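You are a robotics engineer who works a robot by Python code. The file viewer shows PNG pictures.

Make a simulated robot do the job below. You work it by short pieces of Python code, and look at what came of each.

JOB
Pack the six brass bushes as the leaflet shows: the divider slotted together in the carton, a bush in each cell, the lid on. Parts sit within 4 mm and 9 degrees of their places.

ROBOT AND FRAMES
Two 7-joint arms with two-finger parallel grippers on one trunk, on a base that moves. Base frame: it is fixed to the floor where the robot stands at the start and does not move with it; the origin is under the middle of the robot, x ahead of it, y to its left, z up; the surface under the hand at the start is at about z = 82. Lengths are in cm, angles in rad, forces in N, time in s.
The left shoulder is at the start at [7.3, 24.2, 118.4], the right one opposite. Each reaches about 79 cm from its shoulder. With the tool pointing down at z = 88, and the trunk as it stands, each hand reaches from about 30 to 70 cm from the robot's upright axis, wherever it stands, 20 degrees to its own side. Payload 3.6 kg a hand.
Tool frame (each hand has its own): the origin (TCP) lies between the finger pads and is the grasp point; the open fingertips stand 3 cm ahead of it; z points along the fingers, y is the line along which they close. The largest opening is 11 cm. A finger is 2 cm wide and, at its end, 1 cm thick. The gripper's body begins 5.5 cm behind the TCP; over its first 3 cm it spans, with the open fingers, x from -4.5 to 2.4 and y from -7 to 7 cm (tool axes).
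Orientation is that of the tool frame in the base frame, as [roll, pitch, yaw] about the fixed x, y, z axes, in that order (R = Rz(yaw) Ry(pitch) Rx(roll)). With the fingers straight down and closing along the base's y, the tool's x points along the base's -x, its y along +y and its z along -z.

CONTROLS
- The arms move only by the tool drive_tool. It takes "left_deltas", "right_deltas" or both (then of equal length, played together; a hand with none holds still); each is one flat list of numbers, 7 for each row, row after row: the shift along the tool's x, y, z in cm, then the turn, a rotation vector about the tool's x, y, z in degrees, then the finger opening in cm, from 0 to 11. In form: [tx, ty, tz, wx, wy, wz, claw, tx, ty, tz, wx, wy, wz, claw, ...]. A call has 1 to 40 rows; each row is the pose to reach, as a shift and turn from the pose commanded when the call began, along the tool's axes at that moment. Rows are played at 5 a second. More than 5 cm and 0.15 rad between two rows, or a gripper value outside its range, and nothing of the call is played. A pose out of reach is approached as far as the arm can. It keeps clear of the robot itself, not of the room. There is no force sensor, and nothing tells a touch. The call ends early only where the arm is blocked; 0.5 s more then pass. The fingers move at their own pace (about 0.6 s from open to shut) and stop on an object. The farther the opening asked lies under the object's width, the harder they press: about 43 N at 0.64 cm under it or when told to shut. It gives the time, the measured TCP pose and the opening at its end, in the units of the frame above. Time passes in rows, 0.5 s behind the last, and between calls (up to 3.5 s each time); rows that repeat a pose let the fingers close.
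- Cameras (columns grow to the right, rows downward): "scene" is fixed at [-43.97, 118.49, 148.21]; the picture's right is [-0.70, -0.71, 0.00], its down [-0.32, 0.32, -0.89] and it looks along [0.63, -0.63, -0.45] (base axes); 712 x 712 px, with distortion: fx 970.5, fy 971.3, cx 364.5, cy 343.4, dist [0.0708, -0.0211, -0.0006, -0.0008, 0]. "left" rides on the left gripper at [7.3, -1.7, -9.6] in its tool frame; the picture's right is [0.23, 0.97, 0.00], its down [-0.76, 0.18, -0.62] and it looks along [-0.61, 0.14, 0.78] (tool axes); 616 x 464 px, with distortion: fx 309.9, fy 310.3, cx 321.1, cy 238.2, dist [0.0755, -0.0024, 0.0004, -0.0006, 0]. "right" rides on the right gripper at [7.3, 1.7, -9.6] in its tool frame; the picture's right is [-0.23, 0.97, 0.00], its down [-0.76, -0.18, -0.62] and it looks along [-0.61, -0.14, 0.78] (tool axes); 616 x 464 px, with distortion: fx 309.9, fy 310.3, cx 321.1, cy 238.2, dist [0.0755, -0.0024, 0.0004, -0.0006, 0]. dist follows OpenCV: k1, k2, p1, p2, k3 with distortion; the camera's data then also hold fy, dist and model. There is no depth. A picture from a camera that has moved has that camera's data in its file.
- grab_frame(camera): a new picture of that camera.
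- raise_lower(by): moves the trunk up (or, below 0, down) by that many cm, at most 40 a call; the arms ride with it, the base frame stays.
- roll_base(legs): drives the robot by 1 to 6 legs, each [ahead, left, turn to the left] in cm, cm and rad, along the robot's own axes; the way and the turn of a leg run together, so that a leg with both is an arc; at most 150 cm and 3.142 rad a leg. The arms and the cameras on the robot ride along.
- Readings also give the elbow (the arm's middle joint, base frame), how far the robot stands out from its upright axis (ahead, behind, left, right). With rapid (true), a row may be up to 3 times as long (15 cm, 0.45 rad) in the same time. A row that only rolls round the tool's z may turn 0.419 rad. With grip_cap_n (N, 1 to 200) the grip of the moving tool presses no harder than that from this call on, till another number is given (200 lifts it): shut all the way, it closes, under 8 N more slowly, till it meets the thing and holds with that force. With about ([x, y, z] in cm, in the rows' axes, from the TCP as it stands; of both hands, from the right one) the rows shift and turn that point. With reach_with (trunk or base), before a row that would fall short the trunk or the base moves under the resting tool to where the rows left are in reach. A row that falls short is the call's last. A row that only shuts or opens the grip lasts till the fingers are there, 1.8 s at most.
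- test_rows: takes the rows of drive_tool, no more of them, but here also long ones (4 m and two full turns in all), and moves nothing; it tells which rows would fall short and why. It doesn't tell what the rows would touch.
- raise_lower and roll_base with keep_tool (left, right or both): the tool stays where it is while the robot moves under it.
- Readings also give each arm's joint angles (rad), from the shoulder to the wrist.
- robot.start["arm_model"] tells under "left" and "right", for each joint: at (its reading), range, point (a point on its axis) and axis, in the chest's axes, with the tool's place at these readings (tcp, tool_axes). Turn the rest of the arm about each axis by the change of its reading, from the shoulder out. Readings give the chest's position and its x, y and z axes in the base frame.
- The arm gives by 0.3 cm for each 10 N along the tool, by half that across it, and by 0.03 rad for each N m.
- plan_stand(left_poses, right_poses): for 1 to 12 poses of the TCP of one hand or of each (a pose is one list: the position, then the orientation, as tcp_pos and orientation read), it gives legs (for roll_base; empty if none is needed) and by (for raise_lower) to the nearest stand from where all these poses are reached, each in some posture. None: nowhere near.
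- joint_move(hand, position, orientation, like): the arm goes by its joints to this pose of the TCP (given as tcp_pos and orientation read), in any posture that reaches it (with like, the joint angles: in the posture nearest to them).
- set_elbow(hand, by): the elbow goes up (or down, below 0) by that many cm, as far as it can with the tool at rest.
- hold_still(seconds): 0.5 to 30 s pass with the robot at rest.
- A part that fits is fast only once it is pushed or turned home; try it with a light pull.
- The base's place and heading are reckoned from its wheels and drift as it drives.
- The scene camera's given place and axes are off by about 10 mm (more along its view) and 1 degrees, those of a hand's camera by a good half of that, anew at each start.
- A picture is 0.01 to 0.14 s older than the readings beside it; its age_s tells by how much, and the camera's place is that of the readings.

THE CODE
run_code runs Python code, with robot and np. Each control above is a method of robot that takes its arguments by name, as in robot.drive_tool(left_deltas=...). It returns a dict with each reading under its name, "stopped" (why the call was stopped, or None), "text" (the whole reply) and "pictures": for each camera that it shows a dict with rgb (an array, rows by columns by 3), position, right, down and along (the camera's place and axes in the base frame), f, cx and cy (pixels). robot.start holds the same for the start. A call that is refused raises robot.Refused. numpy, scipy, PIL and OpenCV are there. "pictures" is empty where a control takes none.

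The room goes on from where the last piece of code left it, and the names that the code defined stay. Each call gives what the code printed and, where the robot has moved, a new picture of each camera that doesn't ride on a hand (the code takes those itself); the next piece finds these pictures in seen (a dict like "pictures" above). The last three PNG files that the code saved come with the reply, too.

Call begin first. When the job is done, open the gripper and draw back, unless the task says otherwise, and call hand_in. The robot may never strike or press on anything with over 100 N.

Request:
begin()

```text
The code runs in /workdir/runs/start0.
t: 0.0
left_tcp_pos: [31.41, 47.04, 109.35]
left_orientation: [-3.14, 0.001, -3.14]
left_finger_gap: 11.0
left_joint angles: [0.443, 2.292, -0.471, 2.114, 2.546, -1.393, 0.541]
left_elbow: [4.07, 48.36, 137.62]
right_tcp_pos: [34.81, 1.85, 107.98]
right_orientation: [3.141, 0.0, -3.141]
right_finger_gap: 10.96
right_joint angles: [2.155, 0.173, -1.696, 1.937, 2.457, -1.655, 2.197]
right_elbow: [35.99, -27.03, 131.15]
trunk travel left (down, up): [-30.0, 46.3]
robot x, y, heading: [-0.09, -0.0, 0.005]
stands out: [42.9, 28.0, 55.5, 32.6]
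chest position: [5.31, 0.07, 118.69]
chest axes: [[0.989, 0.0, -0.1478], [0.0, 1.0, -0.0002], [0.1478, 0.0002, 0.989]]
at 0 s; pictures: scene
```

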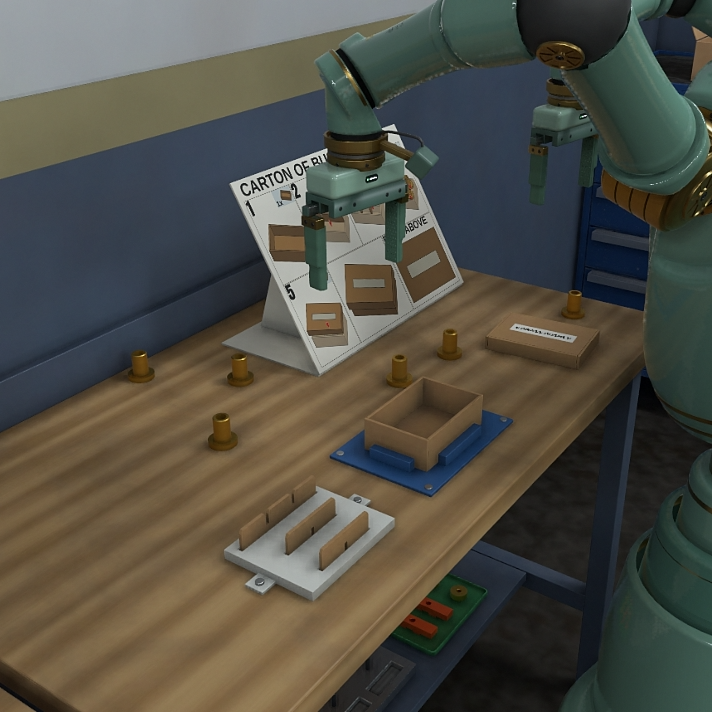

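```python
import cv2, json
from PIL import Image
print(robot.start.keys())
def save(p,name,scale=1):
    im=Image.fromarray(p['rgb'])
    if scale!=1: im=im.resize((int(im.width*scale),int(im.height*scale)),Image.LANCZOS)
    im.save(name)
L=robot.grab_frame(camera='left'); R=robot.grab_frame(camera='right')
print(L.keys(), L['pictures'].keys(), L['pictures']['left'].keys())
save(L['pictures']['left'],'l.png',2); save(R['pictures']['right'],'r.png',2)
S0=robot.start['pictures']['scene']
save(S0,'s.png',2)
print({k:v for k,v in L['pictures']['left'].items() if k!='rgb'})
print(robot.start['arm_model'])
```

```text
dict_keys(['stopped', 'text', 't', 'left_tcp_pos', 'left_orientation', 'left_finger_gap', 'left_joint angles', 'left_elbow', 'right_tcp_pos', 'right_orientation', 'right_finger_gap', 'right_joint angles', 'right_elbow', 'trunk travel left (down, up)', 'robot x, y, heading', 'stands out', 'chest position', 'chest axes', 'pictures', 'arm_model'])
dict_keys(['stopped', 'text', 'taken', 'pictures']) dict_keys(['left']) dict_keys(['position', 'right', 'down', 'along', 'f', 'cx', 'cy', 'fy', 'dist', 'model', 'age_s', 'rgb'])
{'position': array([ 24.23,  45.43, 118.98]), 'right': array([-0.2286,  0.9735,  0.0012]), 'down': array([0.7622, 0.1782, 0.6224]), 'along': array([ 0.6056,  0.1432, -0.7827]), 'f': 309.9, 'cx': 321.1, 'cy': 238.2, 'fy': 310.3, 'dist': array([ 0.0755, -0.0024,  0.0004, -0.0006,  0.    ]), 'model': 'radial', 'age_s': 0.027}
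{'left': {'at': [0.44296, 2.29232, -0.47054, 2.11429, 2.54678, -1.3919, 0.54018], 'range': [[-1.15192, 2.96706], [-0.40143, 2.56563], [-2.56563, 2.56563], [0.03491, 2.51327], [-2.86234, 2.86234], [-2.86234, 2.86234], [-3.00197, 3.00197]], 'point': [[1.95, 17.34, 0.02], [1.95, 24.15, 0.03], [-0.71, 31.17, 5.61], [-4.12, 48.44, 18.86], [5.46, 49.55, 18.22], [24.27, 46.97, 13.43], [25.08, 46.97, 7.99]], 'axis': [[0.0, -1.0, -0.0002], [0.9033, -0.0001, 0.4291], [0.2834, -0.7506, -0.5968], [-0.1224, 0.5889, -0.7989], [-0.9607, 0.1318, 0.2444], [-0.5136, -0.7434, 0.4285], [-0.1478, -0.0006, 0.989]], 'slides': [False, False, False, False, False, False, False], 'tcp': [27.08, 46.98, -5.36], 'tool_axes': [[-0.989, -0.0009, -0.1478], [-0.001, 1.0, 0.0005], [0.1478, 0.0006, -0.989]]}, 'right': {'at': [2.15478, 0.17279, -1.69594, 1.93732, 2.45795, -1.65422, 2.19789], 'range': [[-1.15192, 2.96706], [-0.40143, 2.56563], [-2.56563, 2.56563], [0.03491, 2.51327], [-2.86234, 2.86234], [-2.86234, 2.86234], [-3.00197, 3.00197]], 'point': [[1.95, -17.39, 0.02], [1.95, -24.2, 0.02], [9.64, -25.81, 5.1], [28.2, -26.71, 16.94], [29.76, -17.18, 16.53], [27.85, 1.9, 12.54], [28.67, 1.9, 7.1]], 'axis': [[0.0, -1.0, -0.0002], [0.5517, 0.0002, -0.834], [0.8216, -0.172, 0.5434], [-0.5295, 0.1228, 0.8394], [-0.0974, 0.9741, -0.2039], [0.7677, 0.5085, -0.39], [0.1489, 0.0005, -0.9889]], 'slides': [False, False, False, False, False, False, False], 'tcp': [30.68, 1.91, -6.25], 'tool_axes': [[-0.9889, -0.0002, -0.1489], [-0.0003, 1.0, 0.0004], [0.1489, 0.0005, -0.9889]]}}
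at 0 s; pictures: l.png, r.png, s.png
```

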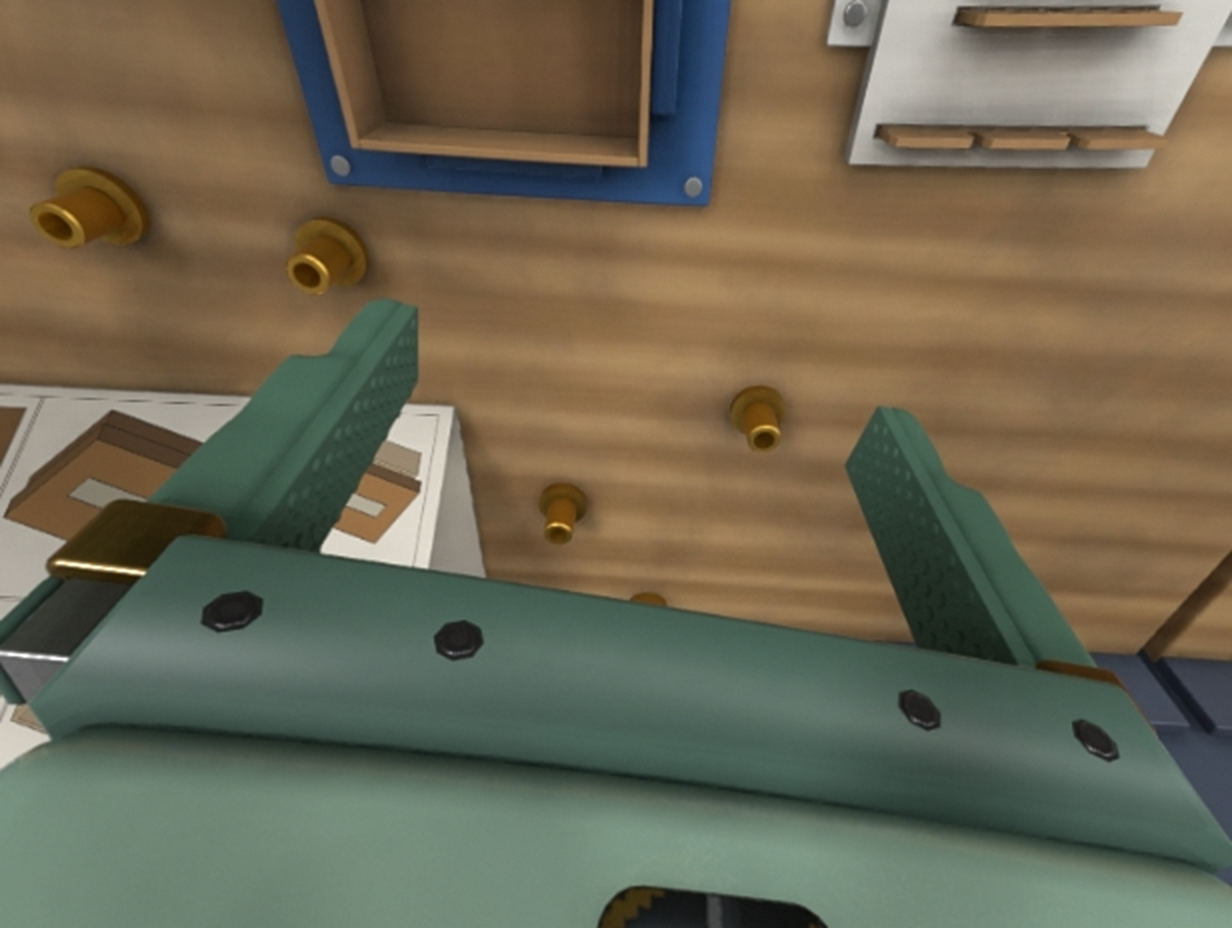

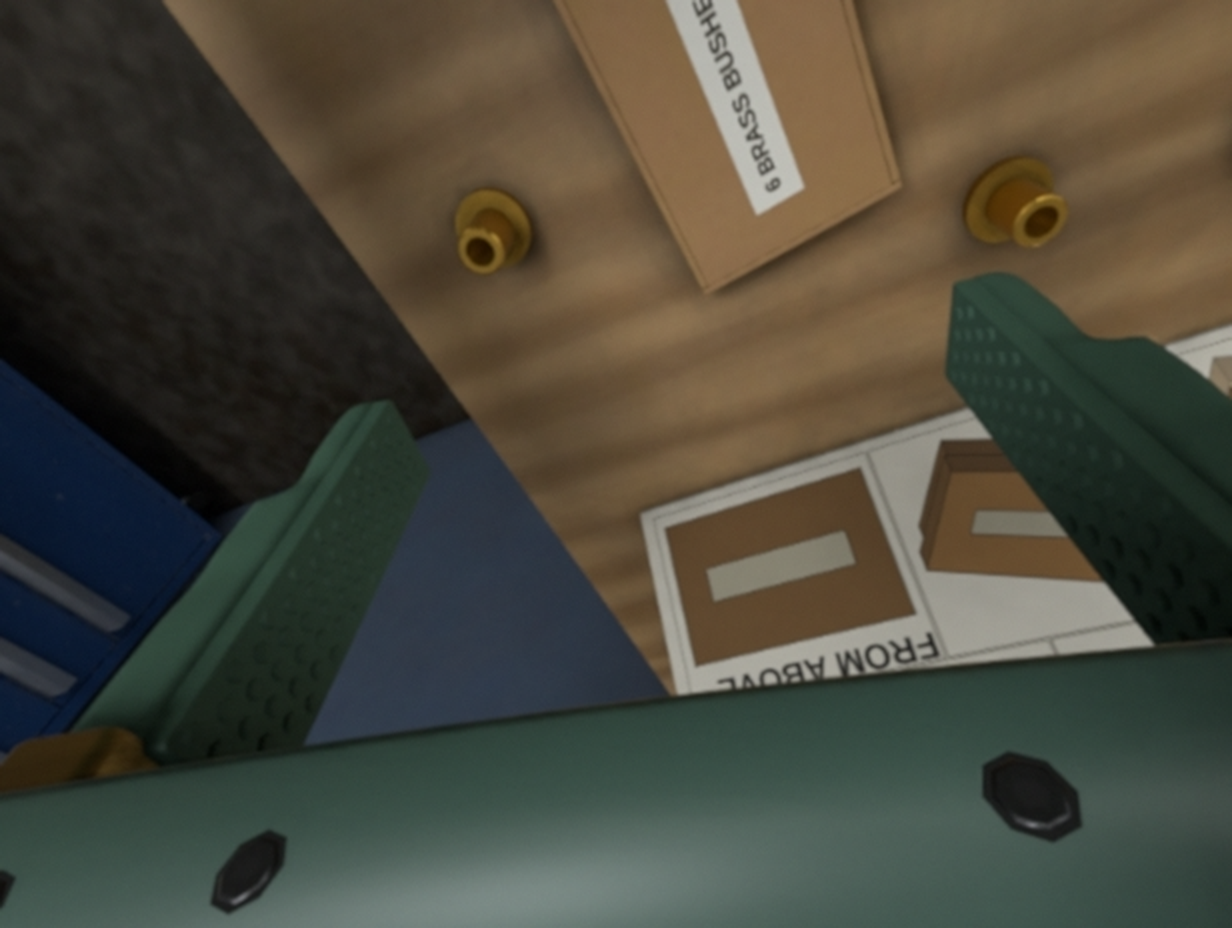

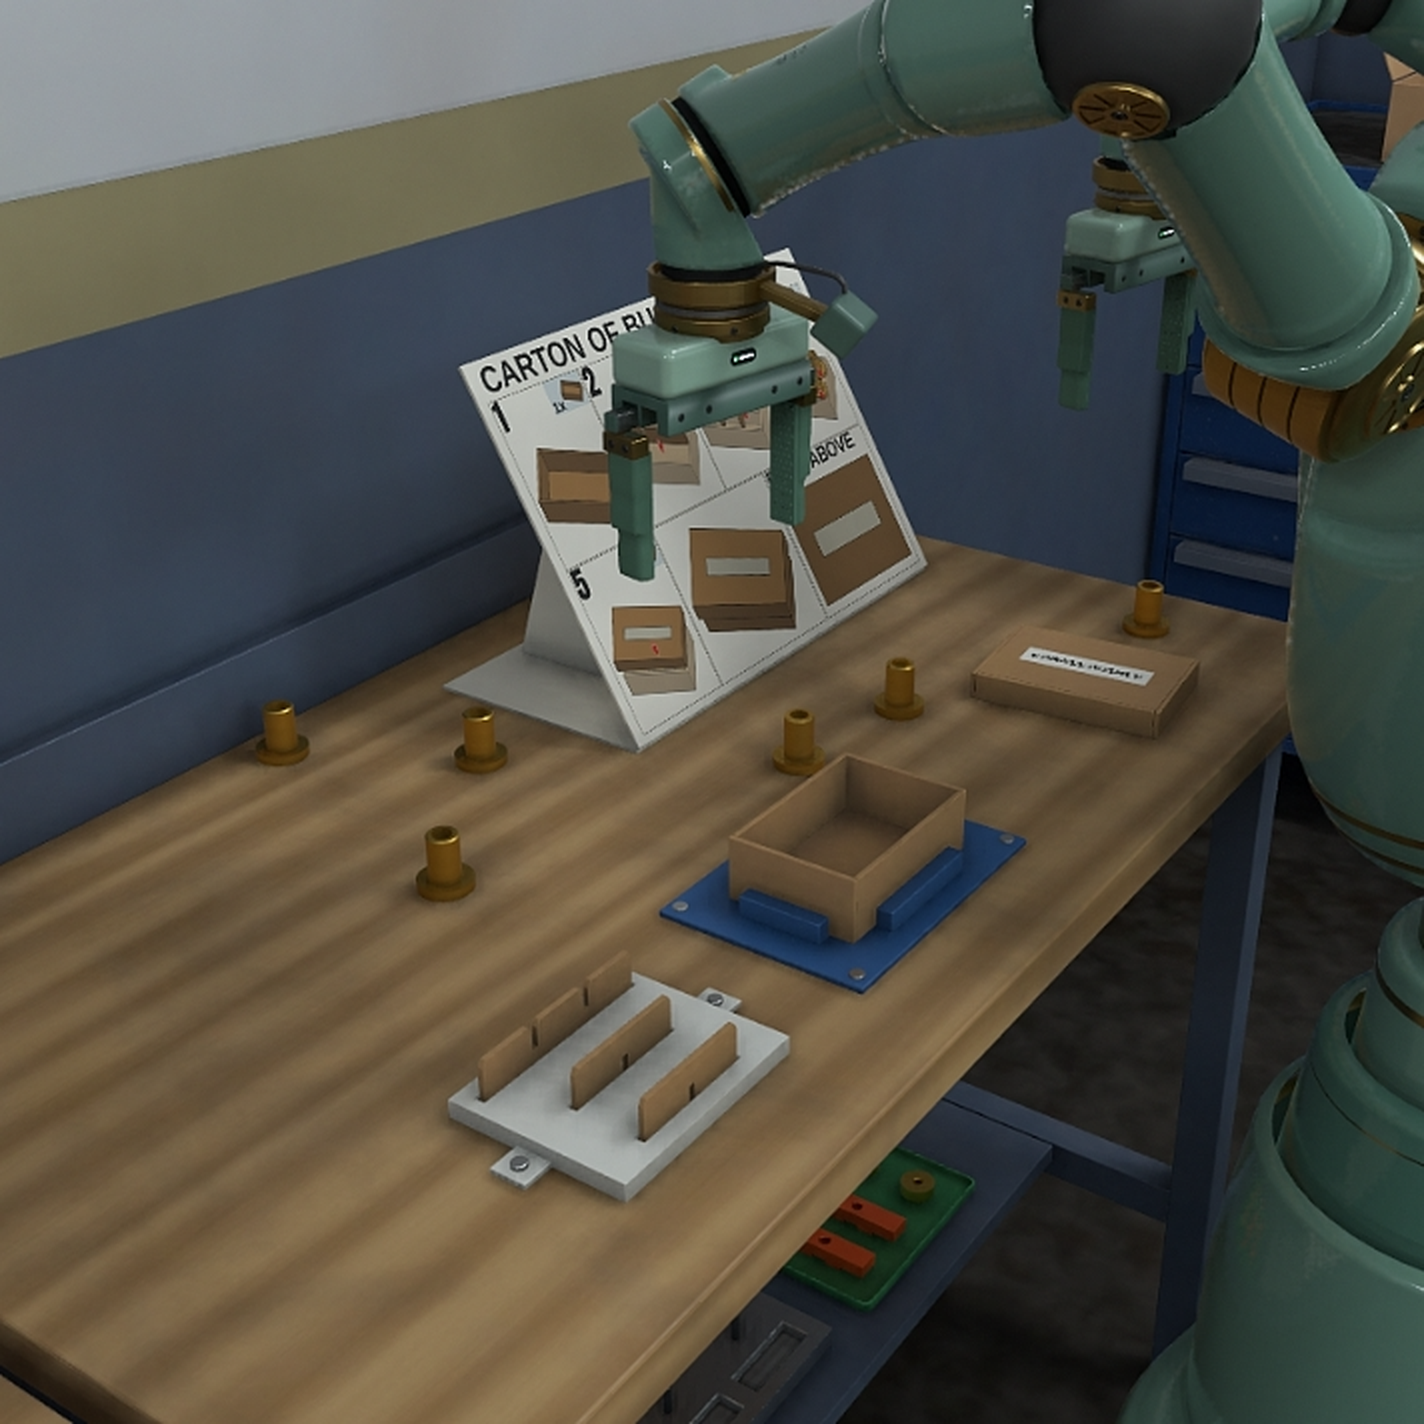

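```python
from scipy.spatial.transform import Rotation as Rot, Slerp
np.set_printoptions(precision=3,suppress=True,linewidth=150)
def K(p): return np.array([[p['f'],0,p['cx']],[0,p.get('fy',p['f']),p['cy']],[0,0,1.]])
def CR(p):
    M=np.array([p['right'],p['down'],p['along']],float).T
    u,s,vt=np.linalg.svd(M); return u@vt
def ray(p,uv):
    n=cv2.undistortPointsIter(np.array(uv,float).reshape(-1,1,2),K(p),np.array(p['dist'],float),None,None,(3,50,1e-9)).reshape(-1,2)
    d=np.c_[n,np.ones(len(n))]@CR(p).T
    return d/np.linalg.norm(d,axis=1)[:,None]
def onz(p,uv,z):
    d=ray(p,uv); o=np.array(p['position'],float)
    return o+d*((z-o[2])/d[:,2])[:,None]
def proj(p,X):
    X=np.array(X,float).reshape(-1,3)
    Xc=(X-np.array(p['position']))@CR(p)
    return cv2.projectPoints(Xc,np.zeros(3),np.zeros(3),K(p),np.array(p['dist'],float))[0].reshape(-1,2)
def tri(obs):
    A=np.zeros((3,3));b=np.zeros(3)
    rs=[]
    for p,uv in obs:
        d=ray(p,uv)[0];o=np.array(p['position'],float);M=np.eye(3)-np.outer(d,d);A+=M;b+=M@o;rs.append((M,o))
    X=np.linalg.solve(A,b)
    return X,[round(float(np.linalg.norm(M@(X-o))),3) for M,o in rs]
L0=L['pictures']['left'];R0=R['pictures']['right']
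h=lambda *a: np.array(a,float)/2
print('bush tops')
for s,l in [((900,662),(58,222)),((799,714),(308,272)),((442,832),(763,437)),((479,712),(559,532))]:
    print(tri([(S0,h(*s)),(L0,h(*l))]))
print(tri([(S0,h(900,662)),(R0,h(1040,220))]),tri([(L0,h(58,222)),(R0,h(1040,220))]),tri([(S0,h(1150,585)),(R0,h(481,249))]))
print('carton',tri([(S0,h(730,839)),(L0,h(646,165))]),tri([(S0,h(848,755)),(L0,h(352,148))]))
print(onz(S0,h(730,839,848,755,966,790,856,878).reshape(-1,2),88))
print('plate',onz(S0,h(660,912,862,990,1026,842).reshape(-1,2),82.3),onz(L0,h(710,205,330,182).reshape(-1,2),82.3))
print('rack',onz(S0,h(449,1103,627,1187,789,1040).reshape(-1,2),83.2))
print('leaflet',onz(S0,h(640,751,927,567).reshape(-1,2),82))
print('lid',onz(S0,h(972,675,1158,712,1199,658,1023,625).reshape(-1,2),84.2))
print('table',onz(S0,h(160,1423,0,1320,760,1270,1280,715,1290,622,930,538,0,860).reshape(-1,2),82))
```

```text
bush tops
(array([41.377, 17.434, 83.6  ]), [1.074, 1.074])
(array([40.174, 29.895, 84.551]), [1.133, 1.133])
(array([44.044, 57.881, 85.565]), [0.97, 0.97])
(array([54.908, 46.371, 85.929]), [1.016, 1.016])
(array([39.855, 19.285, 85.829]), [1.297, 1.297]) (array([41.03 , 20.018, 85.849]), [0.119, 0.119]) (array([35.845, -7.503, 84.256]), [0.807, 0.807])
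carton (array([30.26 , 46.587, 85.767]), [1.151, 1.151]) (array([33.214, 32.573, 84.844]), [1.227, 1.227])
[[26.498 48.734 88.   ]
 [28.531 36.041 88.   ]
 [20.34  34.169 88.   ]
 [18.34  46.602 88.   ]]
plate [[30.092 51.204 82.3  ]
 [16.01  48.435 82.3  ]
 [19.401 28.704 82.3  ]] [[33.036 51.414 82.3  ]
 [36.824 31.266 82.3  ]]
rack [[23.699 72.054 83.2  ]
 [12.412 69.776 83.2  ]
 [14.912 55.667 83.2  ]]
leaflet [[46.539 37.892 82.   ]
 [53.555 -1.917 82.   ]]
lid [[34.916 15.209 84.2  ]
 [21.896 10.454 84.2  ]
 [24.767  0.89  84.2  ]
 [37.659  5.546 84.2  ]]
table [[ 16.654  92.83   82.   ]
 [ 27.132  94.856  82.   ]
 [  4.763  68.237  82.   ]
 [ 17.653   0.831  82.   ]
 [ 25.715 -13.982  82.   ]
 [ 57.588  -7.11   82.   ]
 [ 64.526  76.558  82.   ]]
at 0 s; pictures: none, as the robot has not moved
```

```python
ST=dict(robot.start)
def upd(r):
    global ST
    for k,v in r.items():
        if k not in('pictures',): ST[k]=v
    if r.get('stopped'): print('STOPPED:',r['stopped'])
    return r
def pose(hd):
    return np.array(ST[hd+'_tcp_pos'],float),Rot.from_euler('xyz',ST[hd+'_orientation']).as_matrix()
D0=np.diag([-1.,1,-1])
def Rz(d): return Rot.from_euler('z',d,degrees=True).as_matrix()
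def Ry(d): return Rot.from_euler('y',d,degrees=True).as_matrix()
def Rx(d): return Rot.from_euler('x',d,degrees=True).as_matrix()
def down(yaw=0,fwd=0,side=0): return Rz(yaw)@Ry(-fwd)@Rx(side)@D0
GAP={'left':11.,'right':11.}
def mkrows(hd,wps,step=3.0,astep=7.5):
    # wps: list of (pos,R,gap)
    p0,R0_=pose(hd); rows=[]; pa,Ra=p0,R0_
    for (pb,Rb,g) in wps:
        pb=pa if pb is None else np.array(pb,float); Rb=Ra if Rb is None else Rb
        rv=Rot.from_matrix(Ra.T@Rb).as_rotvec()
        n=max(1,int(np.ceil(max(np.linalg.norm(pb-pa)/step,np.degrees(np.linalg.norm(rv))/astep))))
        for i in range(1,n+1):
            t=i/n; p=pa+(pb-pa)*t; Rr=Ra@Rot.from_rotvec(rv*t).as_matrix()
            rows.append(list(R0_.T@(p-p0))+list(np.degrees(Rot.from_matrix(R0_.T@Rr).as_rotvec()))+[g])
        pa,Ra=pb,Rb
    return rows
def flat(rows): return [float(x) for r in rows for x in r]
def show(hd):
    p,R_=pose(hd); e=Rot.from_matrix(R_@D0.T).as_euler('xyz',degrees=True)
    print(hd,'t',ST['t'],'p',p,'tilt/yaw',e.round(2),'gap',ST[hd+'_finger_gap'],'q',np.round(ST[hd+'_joint angles'],2))
def path(hd,wps,step=3.0,astep=7.5,quiet=False,**kw):
    wps=[(w[0],w[1],(w[2] if len(w)>2 and w[2] is not None else GAP[hd])) for w in wps]
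    rows=mkrows(hd,wps,step,astep)
    assert len(rows)<=40,len(rows)
    r=upd(robot.drive_tool(**{hd+'_deltas':flat(rows)},**kw))
    GAP[hd]=wps[-1][2]
    if not quiet: show(hd)
    return r
def move(hd,p=None,R=None,g=None,**kw): return path(hd,[(p,R,g)],**kw)
def test(hd,wps):
    wps=[(w[0],w[1],GAP[hd]) for w in wps]
    r=robot.test_rows(**{hd+'_deltas':flat(mkrows(hd,wps,4.9,8.4))}); print(r['text']); return r
PICS=[]
def pic(hd,name=None,scale=2):
    p=robot.grab_frame(camera=hd)['pictures'][hd]
    p['cam']=hd
    if hd!='scene': p['tp'],p['tR']=pose(hd)
    PICS.append(p); p['id']=len(PICS)-1
    if name: save(p,name,scale)
    print('pic',p['id'],hd)
    return p
for p,hd in((L0,'left'),(R0,'right')):
    p['cam']=hd;p['tp'],p['tR']=pose(hd);PICS.append(p);p['id']=len(PICS)-1
test('right',[((36,12,112),down(10,50))])
test('left',[((25,58,109),down(10))])
```

```text
every row is in reach
every row is in reach
at 0 s; pictures: scene
```

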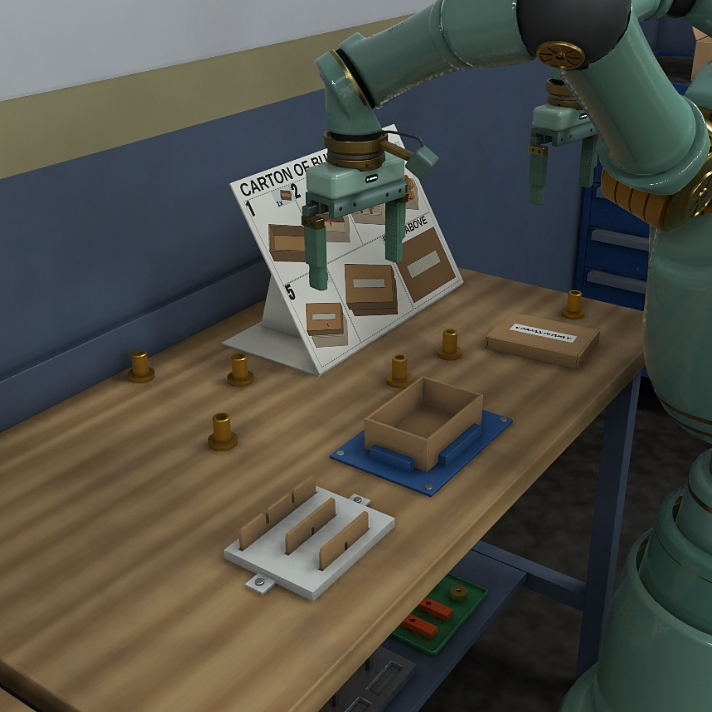

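```python
move('left',(25,58,109),down(10))
move('right',(40,14,112),down(10,45))
pr=pic('right'); pl=pic('left','l.png')
Image.fromarray(pr['rgb'][::-1,::-1]).resize((1540,1160),Image.LANCZOS).save('r.png')
```

```text
left t 1.5 p [ 25.04  58.   108.88] tilt/yaw [ 0.03  0.17 10.18] gap 11.0 q [ 0.67  2.33 -0.87  1.92  2.56 -1.44  0.32]
right t 3.4 p [ 40.1   14.18 111.94] tilt/yaw [  0.15 -44.98   9.89] gap 10.96 q [ 2.32 -0.21 -1.74  1.82  1.81 -1.64  2.43]
pic 2 right
pic 3 left
at 3 s; pictures: scene, l.png, r.png
```

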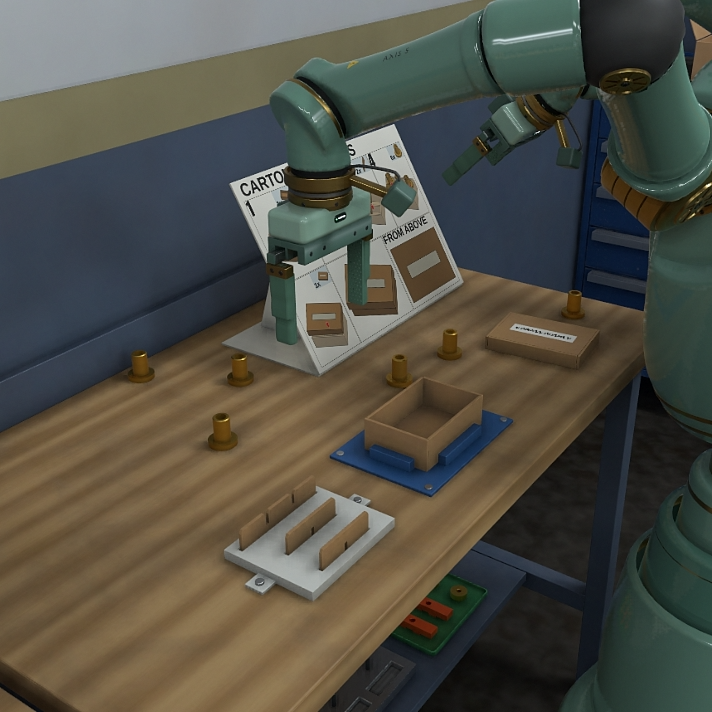

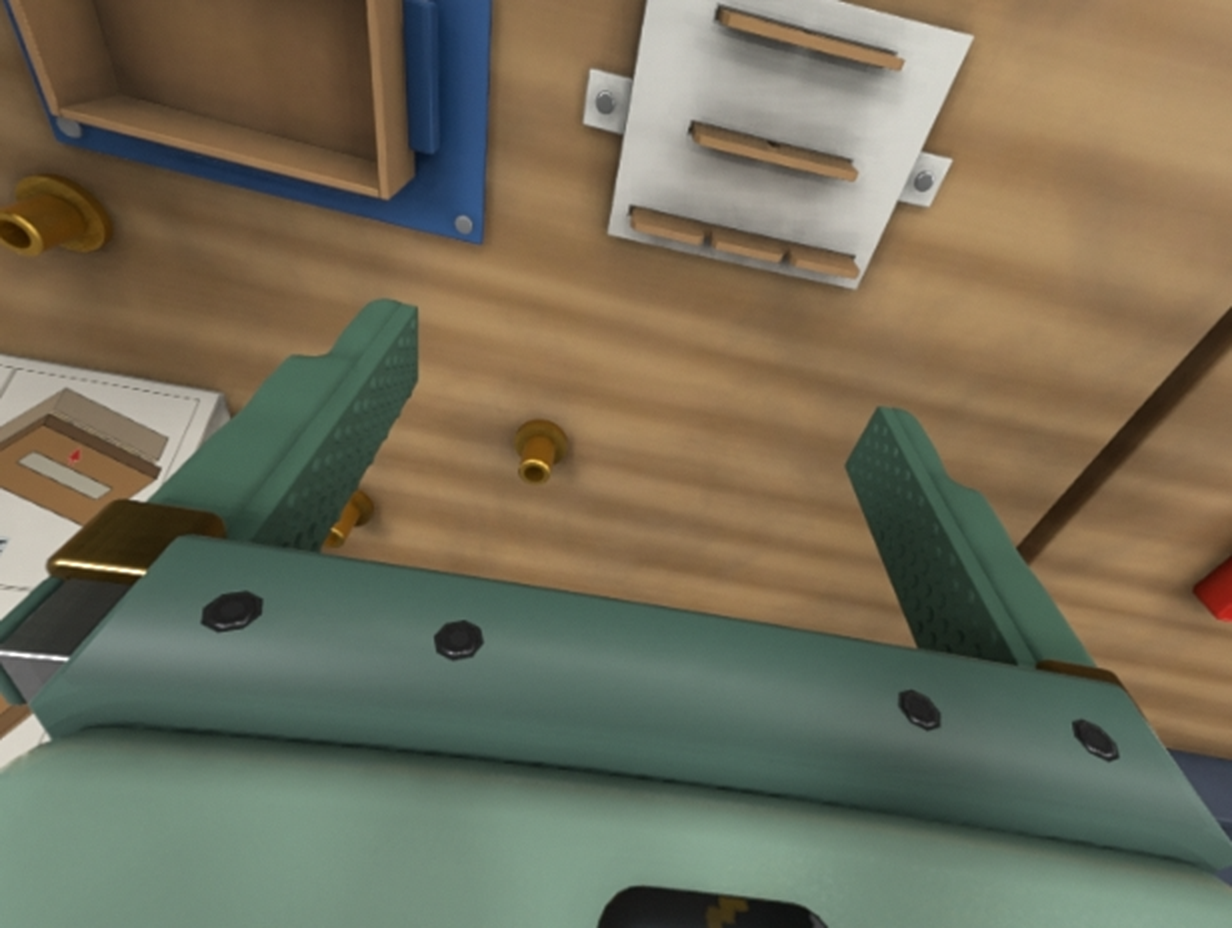

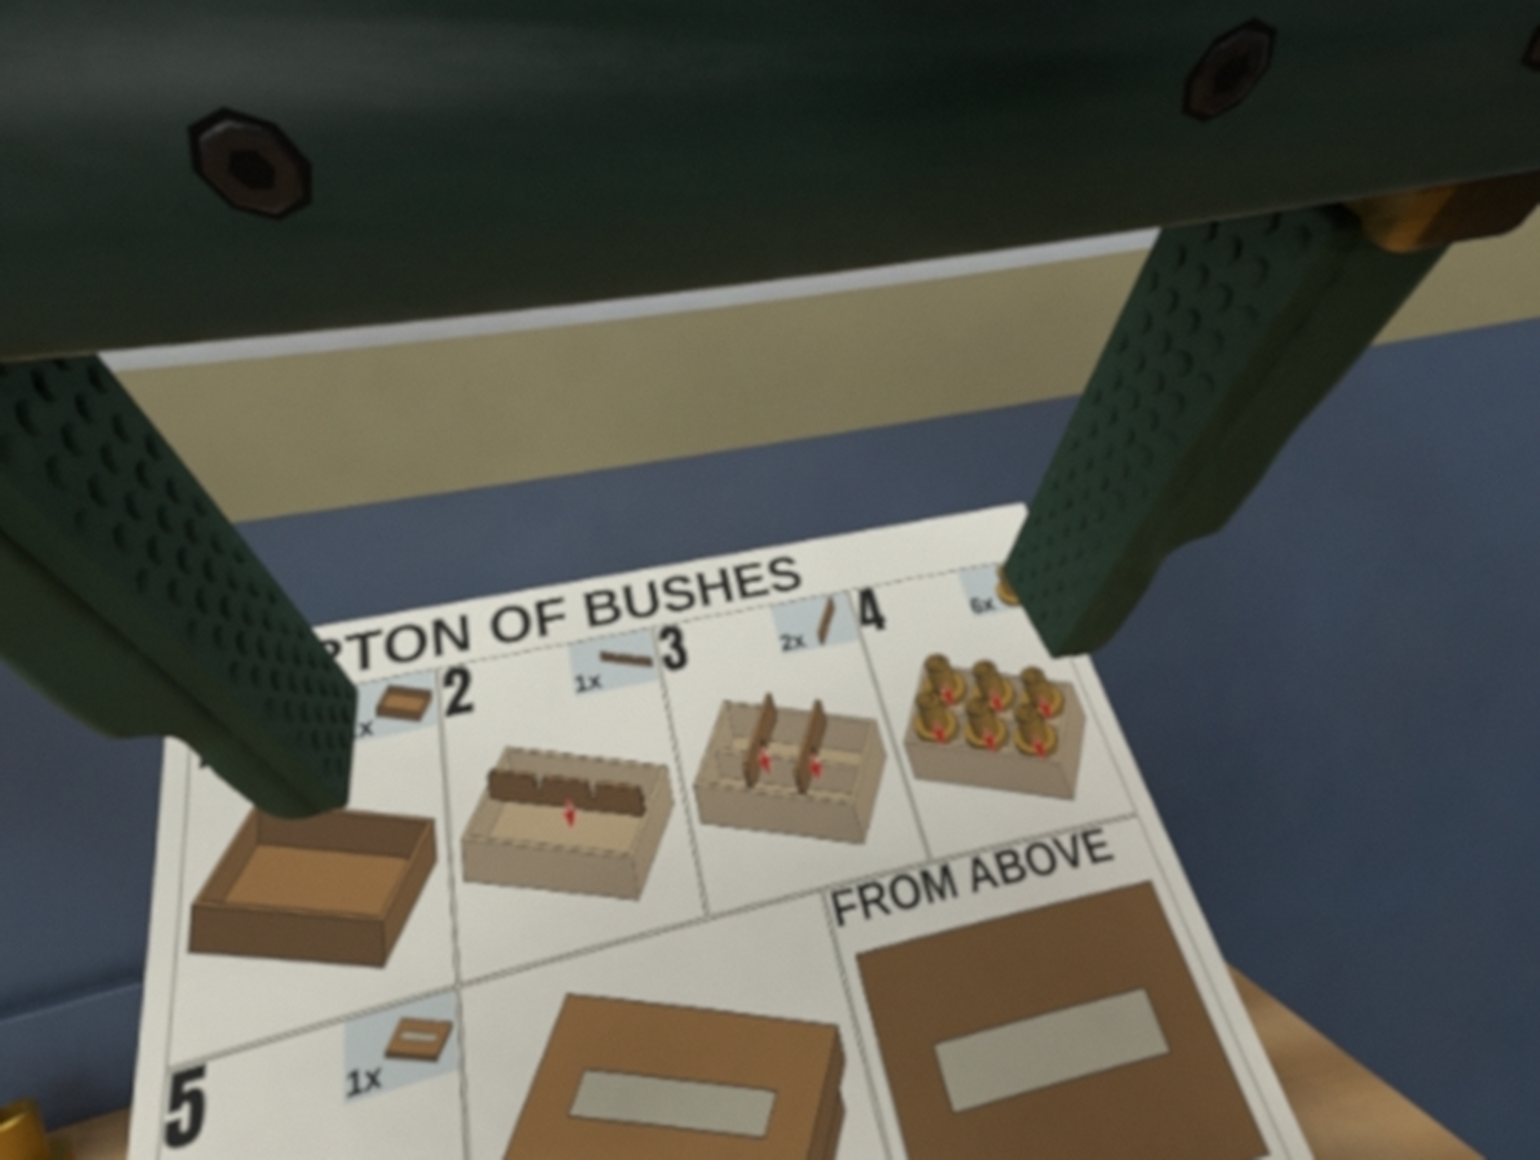

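```python
move('right',(47,15,110),down(10,35))
pr=pic('right')
Image.fromarray(pr['rgb'][::-1,::-1]).crop((40,180,616,464)).resize((1728,852),Image.LANCZOS).save('r.png')
move('right',(41,17,106),down(10,20))
pr=pic('right')
Image.fromarray(pr['rgb'][::-1,::-1]).resize((1540,1160),Image.LANCZOS).save('r2.png')
```

```text
right t 4.5 p [ 46.96  14.97 109.95] tilt/yaw [ -0.44 -35.18  10.12] gap 10.96 q [ 2.14 -0.19 -1.74  1.51  1.85 -1.59  2.06]
pic 4 right
right t 5.6 p [ 40.84  16.96 106.25] tilt/yaw [  0.26 -19.82  10.  ] gap 10.96 q [ 2.09 -0.28 -1.72  1.46  2.09 -1.62  2.05]
pic 5 right
at 6 s; pictures: scene, r.png, r2.png
```

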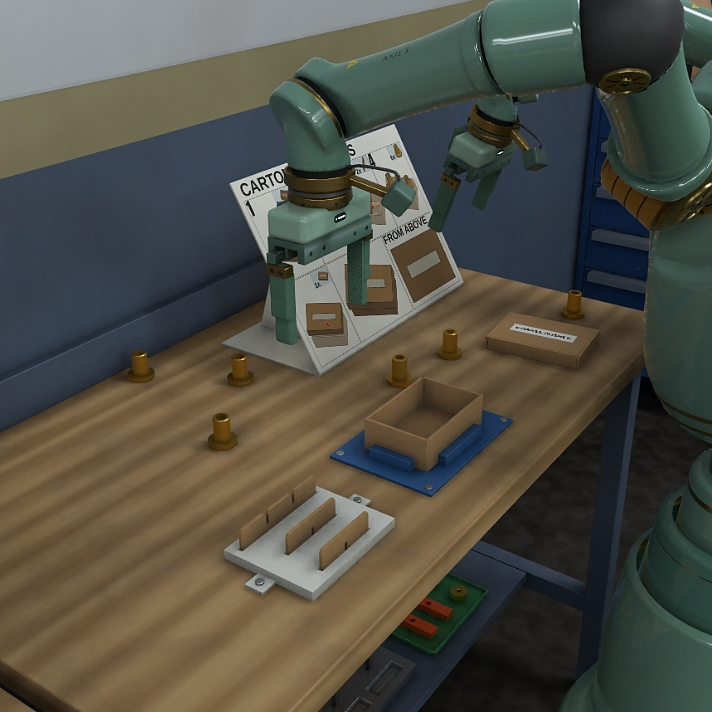

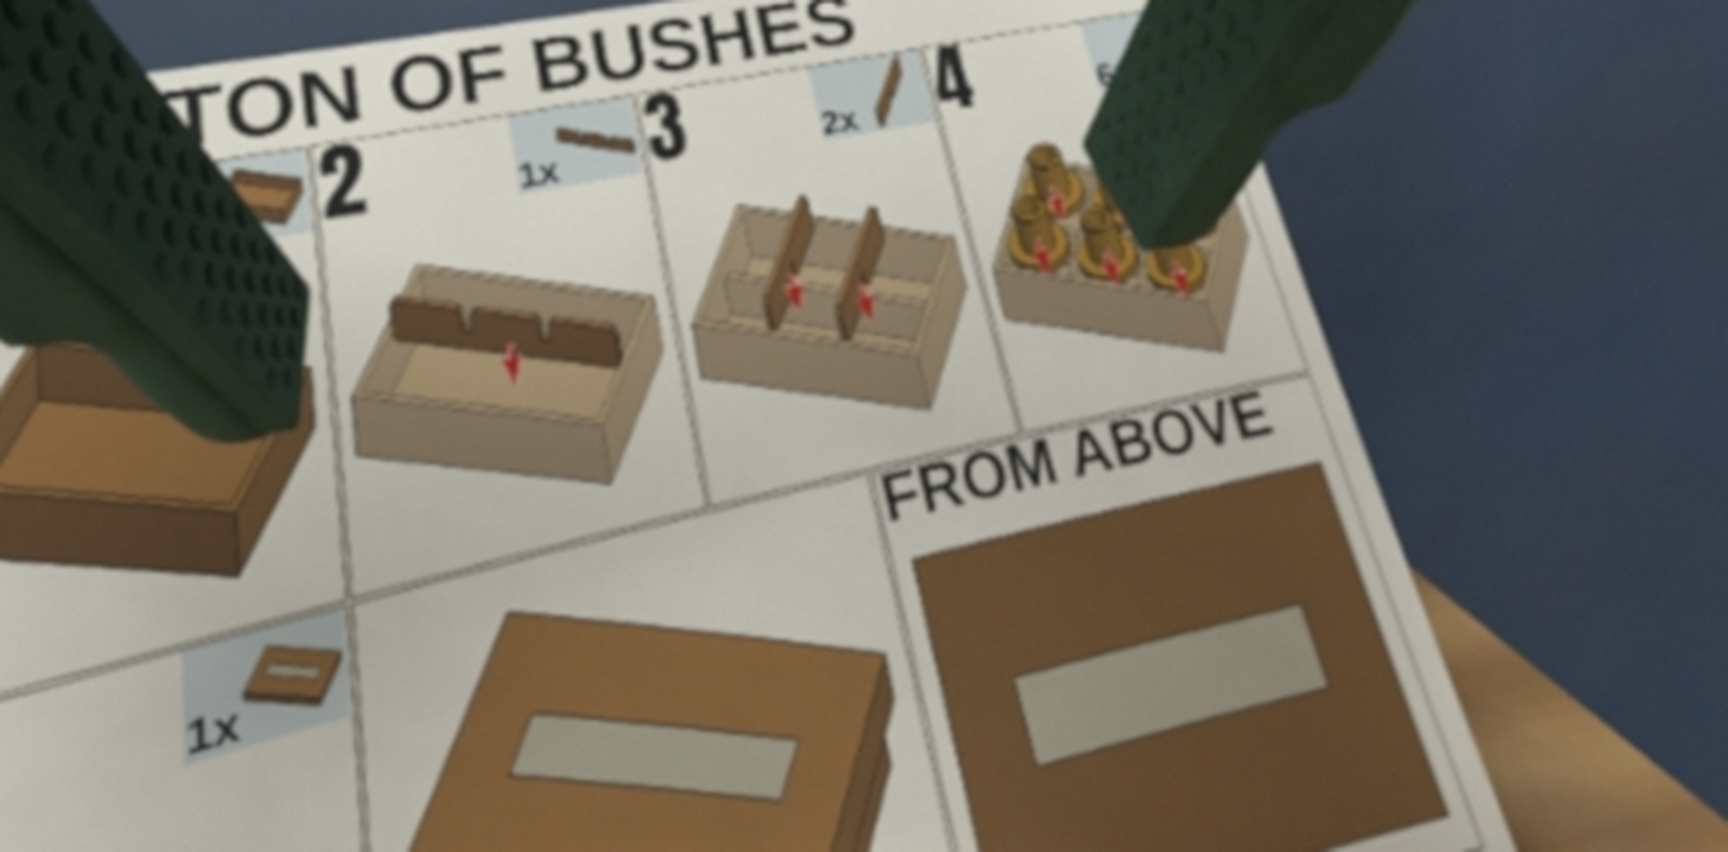

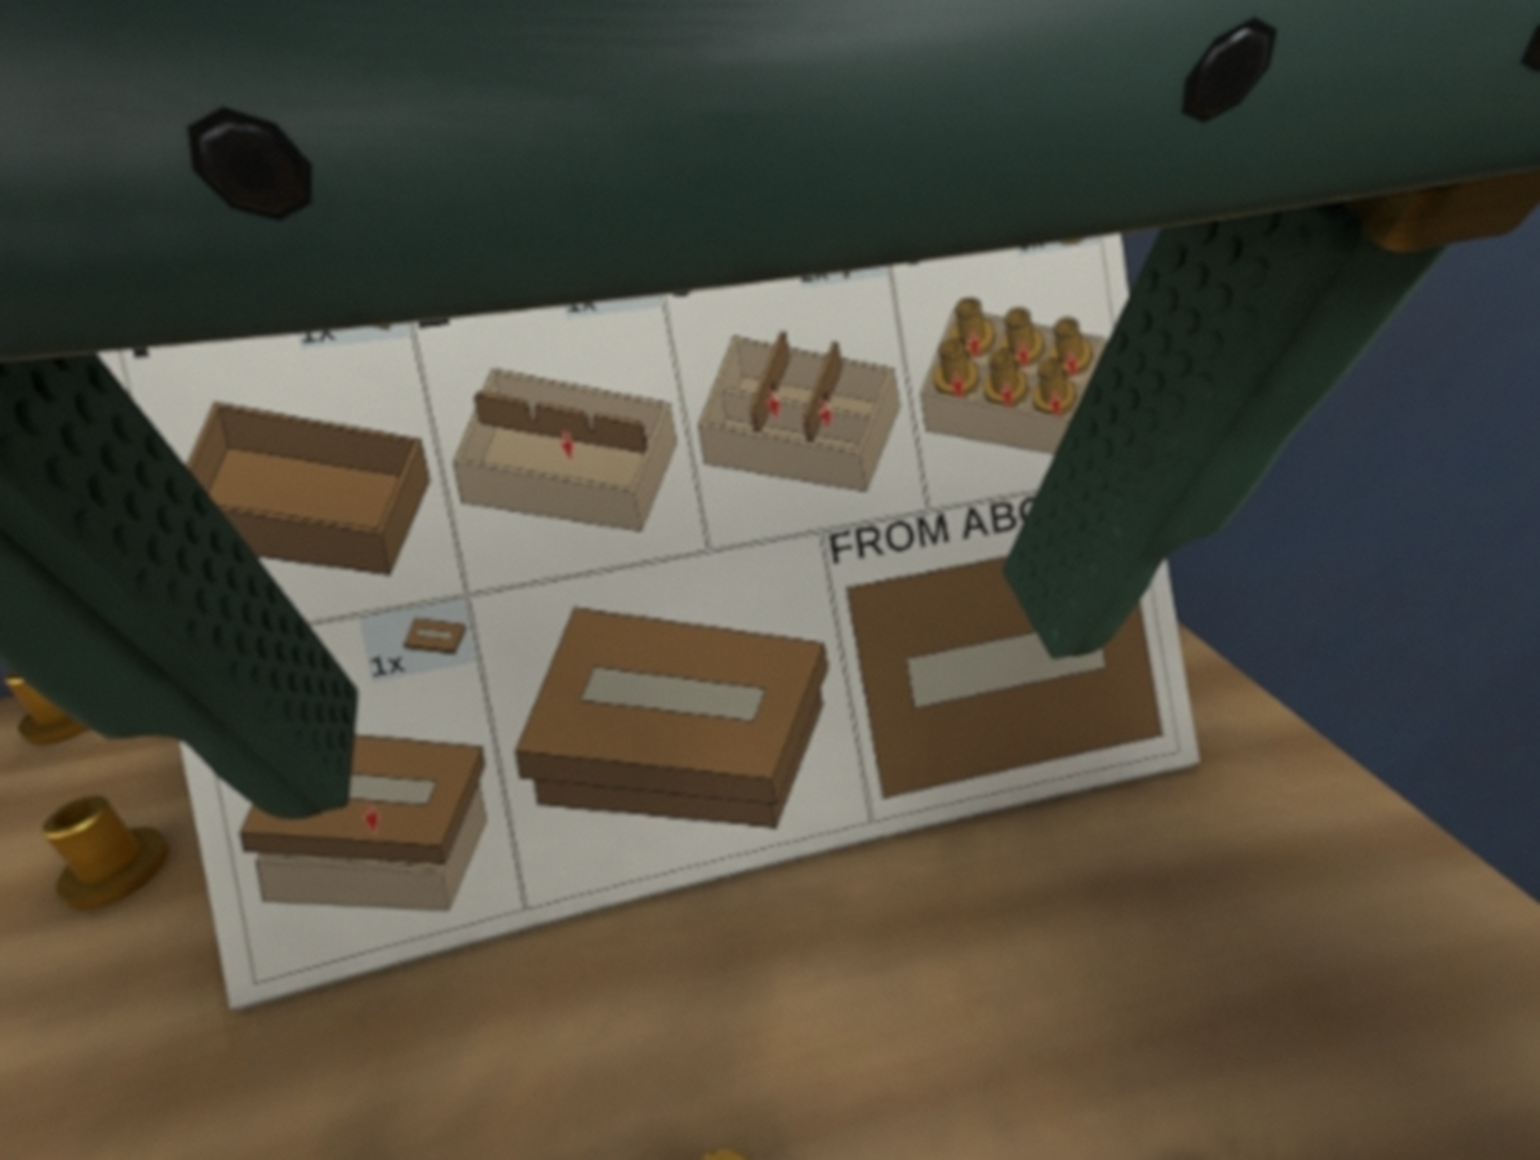

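```python
CMD={'left':(np.array([25.,58,109]),down(10)),'right':(np.array([40.92,16.98,106.15]),down(10,20))}
def mkrows(hd,wps,step=3.0,astep=7.5):
    p0,R0_=CMD[hd]; rows=[]; pa,Ra=p0,R0_
    for (pb,Rb,g) in wps:
        pb=pa if pb is None else np.array(pb,float); Rb=Ra if Rb is None else Rb
        rv=Rot.from_matrix(Ra.T@Rb).as_rotvec()
        n=max(1,int(np.ceil(max(np.linalg.norm(pb-pa)/step,np.degrees(np.linalg.norm(rv))/astep)-1e-6)))
        for i in range(1,n+1):
            t=i/n; p=pa+(pb-pa)*t; Rr=Ra@Rot.from_rotvec(rv*t).as_matrix()
            rows.append(list(R0_.T@(p-p0))+list(np.degrees(Rot.from_matrix(R0_.T@Rr).as_rotvec()))+[g])
        pa,Ra=pb,Rb
    mkrows.end=(pa,Ra)
    return rows
def show(hd):
    p,R_=pose(hd); e=Rot.from_matrix(R_@D0.T).as_euler('xyz',degrees=True)
    pc,Rc=CMD[hd]
    print(hd,'t',ST['t'],'p',p,'rpy',e.round(2),'gap',ST[hd+'_finger_gap'],'| err',(p-pc).round(2),np.degrees(Rot.from_matrix(R_@Rc.T).as_rotvec()).round(2),'q',np.round(ST[hd+'_joint angles'],2))
def path(hd,wps,step=3.0,astep=7.5,quiet=False,**kw):
    wps=[(w[0],w[1],(w[2] if len(w)>2 and w[2] is not None else GAP[hd])) for w in wps]
    rows=mkrows(hd,wps,step,astep); end=mkrows.end
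    assert len(rows)<=40,len(rows)
    r=upd(robot.drive_tool(**{hd+'_deltas':flat(rows)},**kw))
    GAP[hd]=wps[-1][2]; CMD[hd]=end
    if not quiet: show(hd)
    if r.get('stopped') or np.linalg.norm(pose(hd)[0]-end[0])>0.8:
        print(r['text']); 
        if r.get('stopped'): CMD[hd]=pose(hd)
        raise RuntimeError('move off')
    return r
move('right',(38,-8,110),down(0))
views=[((25,41,102),down(10)),((27,46,100),down(-35)),((25,36,100),down(55)),((20,62,100),down(10)),((24,66,99),down(-40)),((20,58,99),down(60))]
test('left',views)
```

```text
right t 7.8 p [ 38.14  -8.06 109.94] rpy [0.55 0.   0.32] gap 10.96 | err [ 0.14 -0.06 -0.06] [0.55 0.   0.32] q [ 2.18  0.5  -1.73  2.05  2.5  -1.73  2.02]
Traceback (most recent call last):
  File "code6", line 33, in <module>
    test('left',views)
    ~~~~^^^^^^^^^^^^^^
  File "code3", line 44, in test
    r=robot.test_rows(**{hd+'_deltas':flat(mkrows(hd,wps,4.9,8.4))}); print(r['text']); return r
Refused: deltas must be a list of 7 to 280 entries
at 8 s; pictures: scene
```

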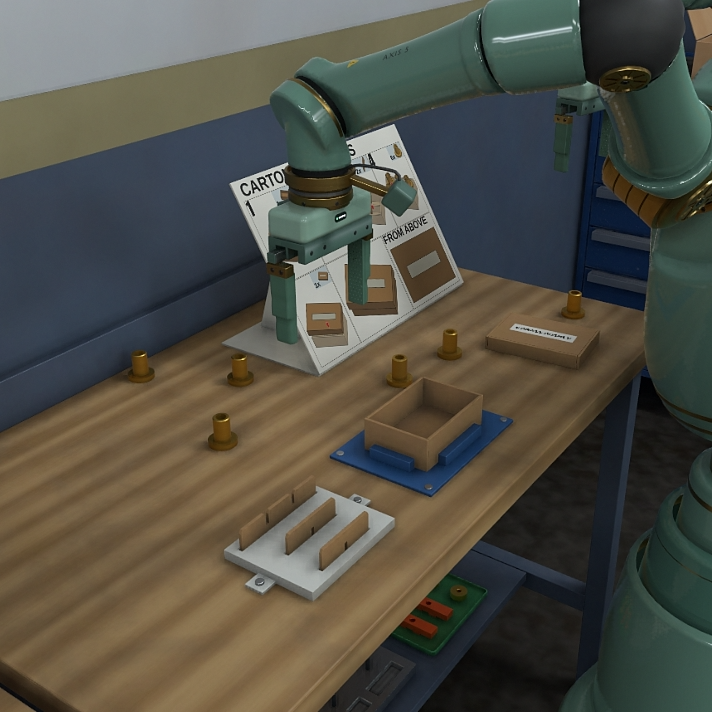

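```python
def test(hd,wps):
    wps=[(w[0],w[1],GAP[hd]) for w in wps]
    r=robot.test_rows(**{hd+'_deltas':flat(mkrows(hd,wps,25,45))}); print(r['text']); return r
test('left',views)
test('left',[((25,41,102),down(-80)),((27,41,89),down(-80))])
test('left',[((25,41,102),down(100)),((27,41,89),down(100))])
test('left',[((22,62,102),down(100)),((22,62,87),down(100))])
test('left',[((22,62,102),down(-80)),((22,62,87),down(-80))])
```

```text
left hand would fall short: row 4, 5 (row 4: joint 4 at its end (1 is at the shoulder); short by 3.9 cm and 0.576 rad; another posture of the arm reaches the last pose; with reach_with the robot looks for a place from which the rows are in reach)
every row is in reach
every row is in reach
every row is in reach
every row is in reach
at 8 s; pictures: scene
```

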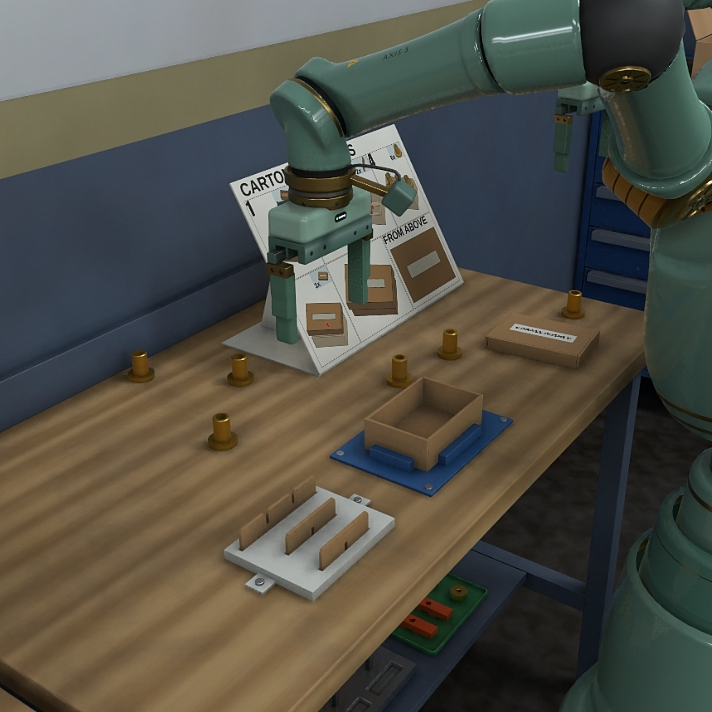

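```python
r=upd(robot.raise_lower(by=10)); print(r['text'])
for hd in('left','right'): show(hd)
```

```text
t: 9.6
left_tcp_pos: [25.05, 58.06, 119.01]
left_orientation: [3.139, -0.004, -2.965]
left_finger_gap: 11.0
left_joint angles: [0.489, 2.288, -0.771, 1.862, 2.571, -1.431, 0.346]
left_elbow: [-1.17, 48.87, 146.79]
right_tcp_pos: [38.16, -8.09, 119.72]
right_orientation: [3.135, -0.004, -3.137]
right_finger_gap: 10.96
right_joint angles: [2.244, 0.45, -1.915, 1.955, 2.529, -1.585, 1.813]
right_elbow: [29.52, -35.3, 144.27]
trunk travel left (down, up): [-40.0, 36.3]
robot x, y, heading: [-0.09, -0.0, 0.005]
stands out: [43.4, 28.1, 65.0, 41.9]
chest position: [2.71, 0.03, 128.67]
chest axes: [[0.9973, 0.0, -0.0739], [0.0, 1.0, -0.0002], [0.0739, 0.0002, 0.9973]]
left t 9.6 p [ 25.05  58.06 119.01] rpy [ 0.15  0.23 10.12] gap 11.0 | err [ 0.05  0.06 10.01] [0.11 0.25 0.12] q [ 0.49  2.29 -0.77  1.86  2.57 -1.43  0.35]
right t 9.6 p [ 38.16  -8.09 119.72] rpy [0.38 0.23 0.26] gap 10.96 | err [ 0.16 -0.09  9.72] [0.38 0.23 0.26] q [ 2.24  0.45 -1.92  1.96  2.53 -1.58  1.81]
at 10 s; pictures: scene
```

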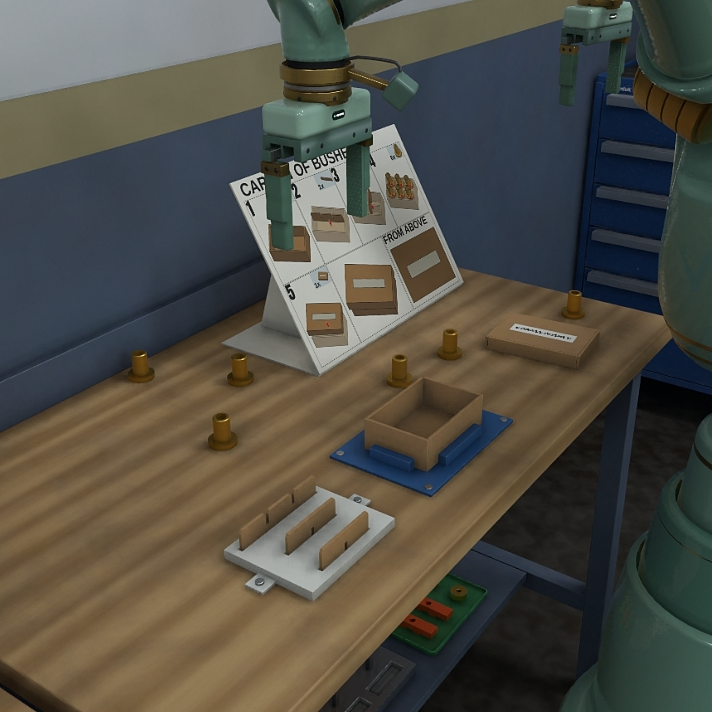

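```python
CMD['left']=(np.array([25.,58,119]),down(10)); CMD['right']=(np.array([38.1,-8.05,119.8]),down(0))
views=[((25,41,101),down(10)),((27,46,100),down(-40)),((25,37,100),down(55)),((20,60,99),down(60)),((20,62,100),down(10)),((23,66,99),down(-45))]
r=test('left',views)
if 'every row' in r['text']:
    VP=[]
    for v in views:
        move('left',*v); VP.append(pic('left'))
    def sheet(ps,name,scale=1.5,cols=2):
        ims=[cv2.resize(p['rgb'] if isinstance(p,dict) else p,None,fx=scale,fy=scale,interpolation=cv2.INTER_CUBIC) for p in ps]
        while len(ims)%cols: ims.append(np.zeros_like(ims[0]))
        Image.fromarray(np.vstack([np.hstack(ims[i:i+cols]) for i in range(0,len(ims),cols)])).save(name)
    sheet(VP,'a.png',1.25)
```

```text
every row is in reach
left t 11.9 p [ 24.94  41.1  101.  ] rpy [ 0.15  0.17 10.18] gap 11.0 | err [-0.06  0.1   0.  ] [0.12 0.2  0.18] q [ 0.08  1.96 -0.62  2.38  1.68 -1.03  1.2 ]
pic 6 left
left t 13.7 p [ 27.    46.04 100.03] rpy [  0.03  -0.06 -40.08] gap 11.0 | err [0.   0.04 0.03] [-0.01 -0.07 -0.08] q [ 0.14  1.92 -0.69  2.19  1.79 -1.02  0.08]
pic 7 left
left t 16.6 p [24.81 37.01 99.95] rpy [ 0.32 -0.17 55.27] gap 11.0 | err [-0.19  0.01 -0.05] [0.32 0.16 0.27] q [-0.06  1.8  -0.42  2.45  1.61 -1.24  2.23]
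pic 8 left
left t 18.6 p [19.82 60.06 98.97] rpy [-0.09  0.06 59.91] gap 11.0 | err [-0.18  0.06 -0.03] [-0.1  -0.05 -0.09] q [ 0.32  2.05 -1.18  1.87  2.14 -0.75  1.  ]
pic 9 left
left t 20.5 p [ 20.04  61.97 100.02] rpy [-0.03  0.11  9.95] gap 11.0 | err [ 0.04 -0.03  0.02] [-0.05  0.11 -0.05] q [ 0.54  2.02 -1.26  1.8   2.15 -0.92  0.13]
pic 10 left
left t 22.6 p [22.91 66.03 99.04] rpy [  0.03   0.11 -45.24] gap 11.0 | err [-0.09  0.03  0.04] [ 0.11  0.06 -0.24] q [ 0.7   1.87 -1.29  1.56  2.17 -1.11 -0.85]
pic 11 left
at 23 s; pictures: scene, a.png
```

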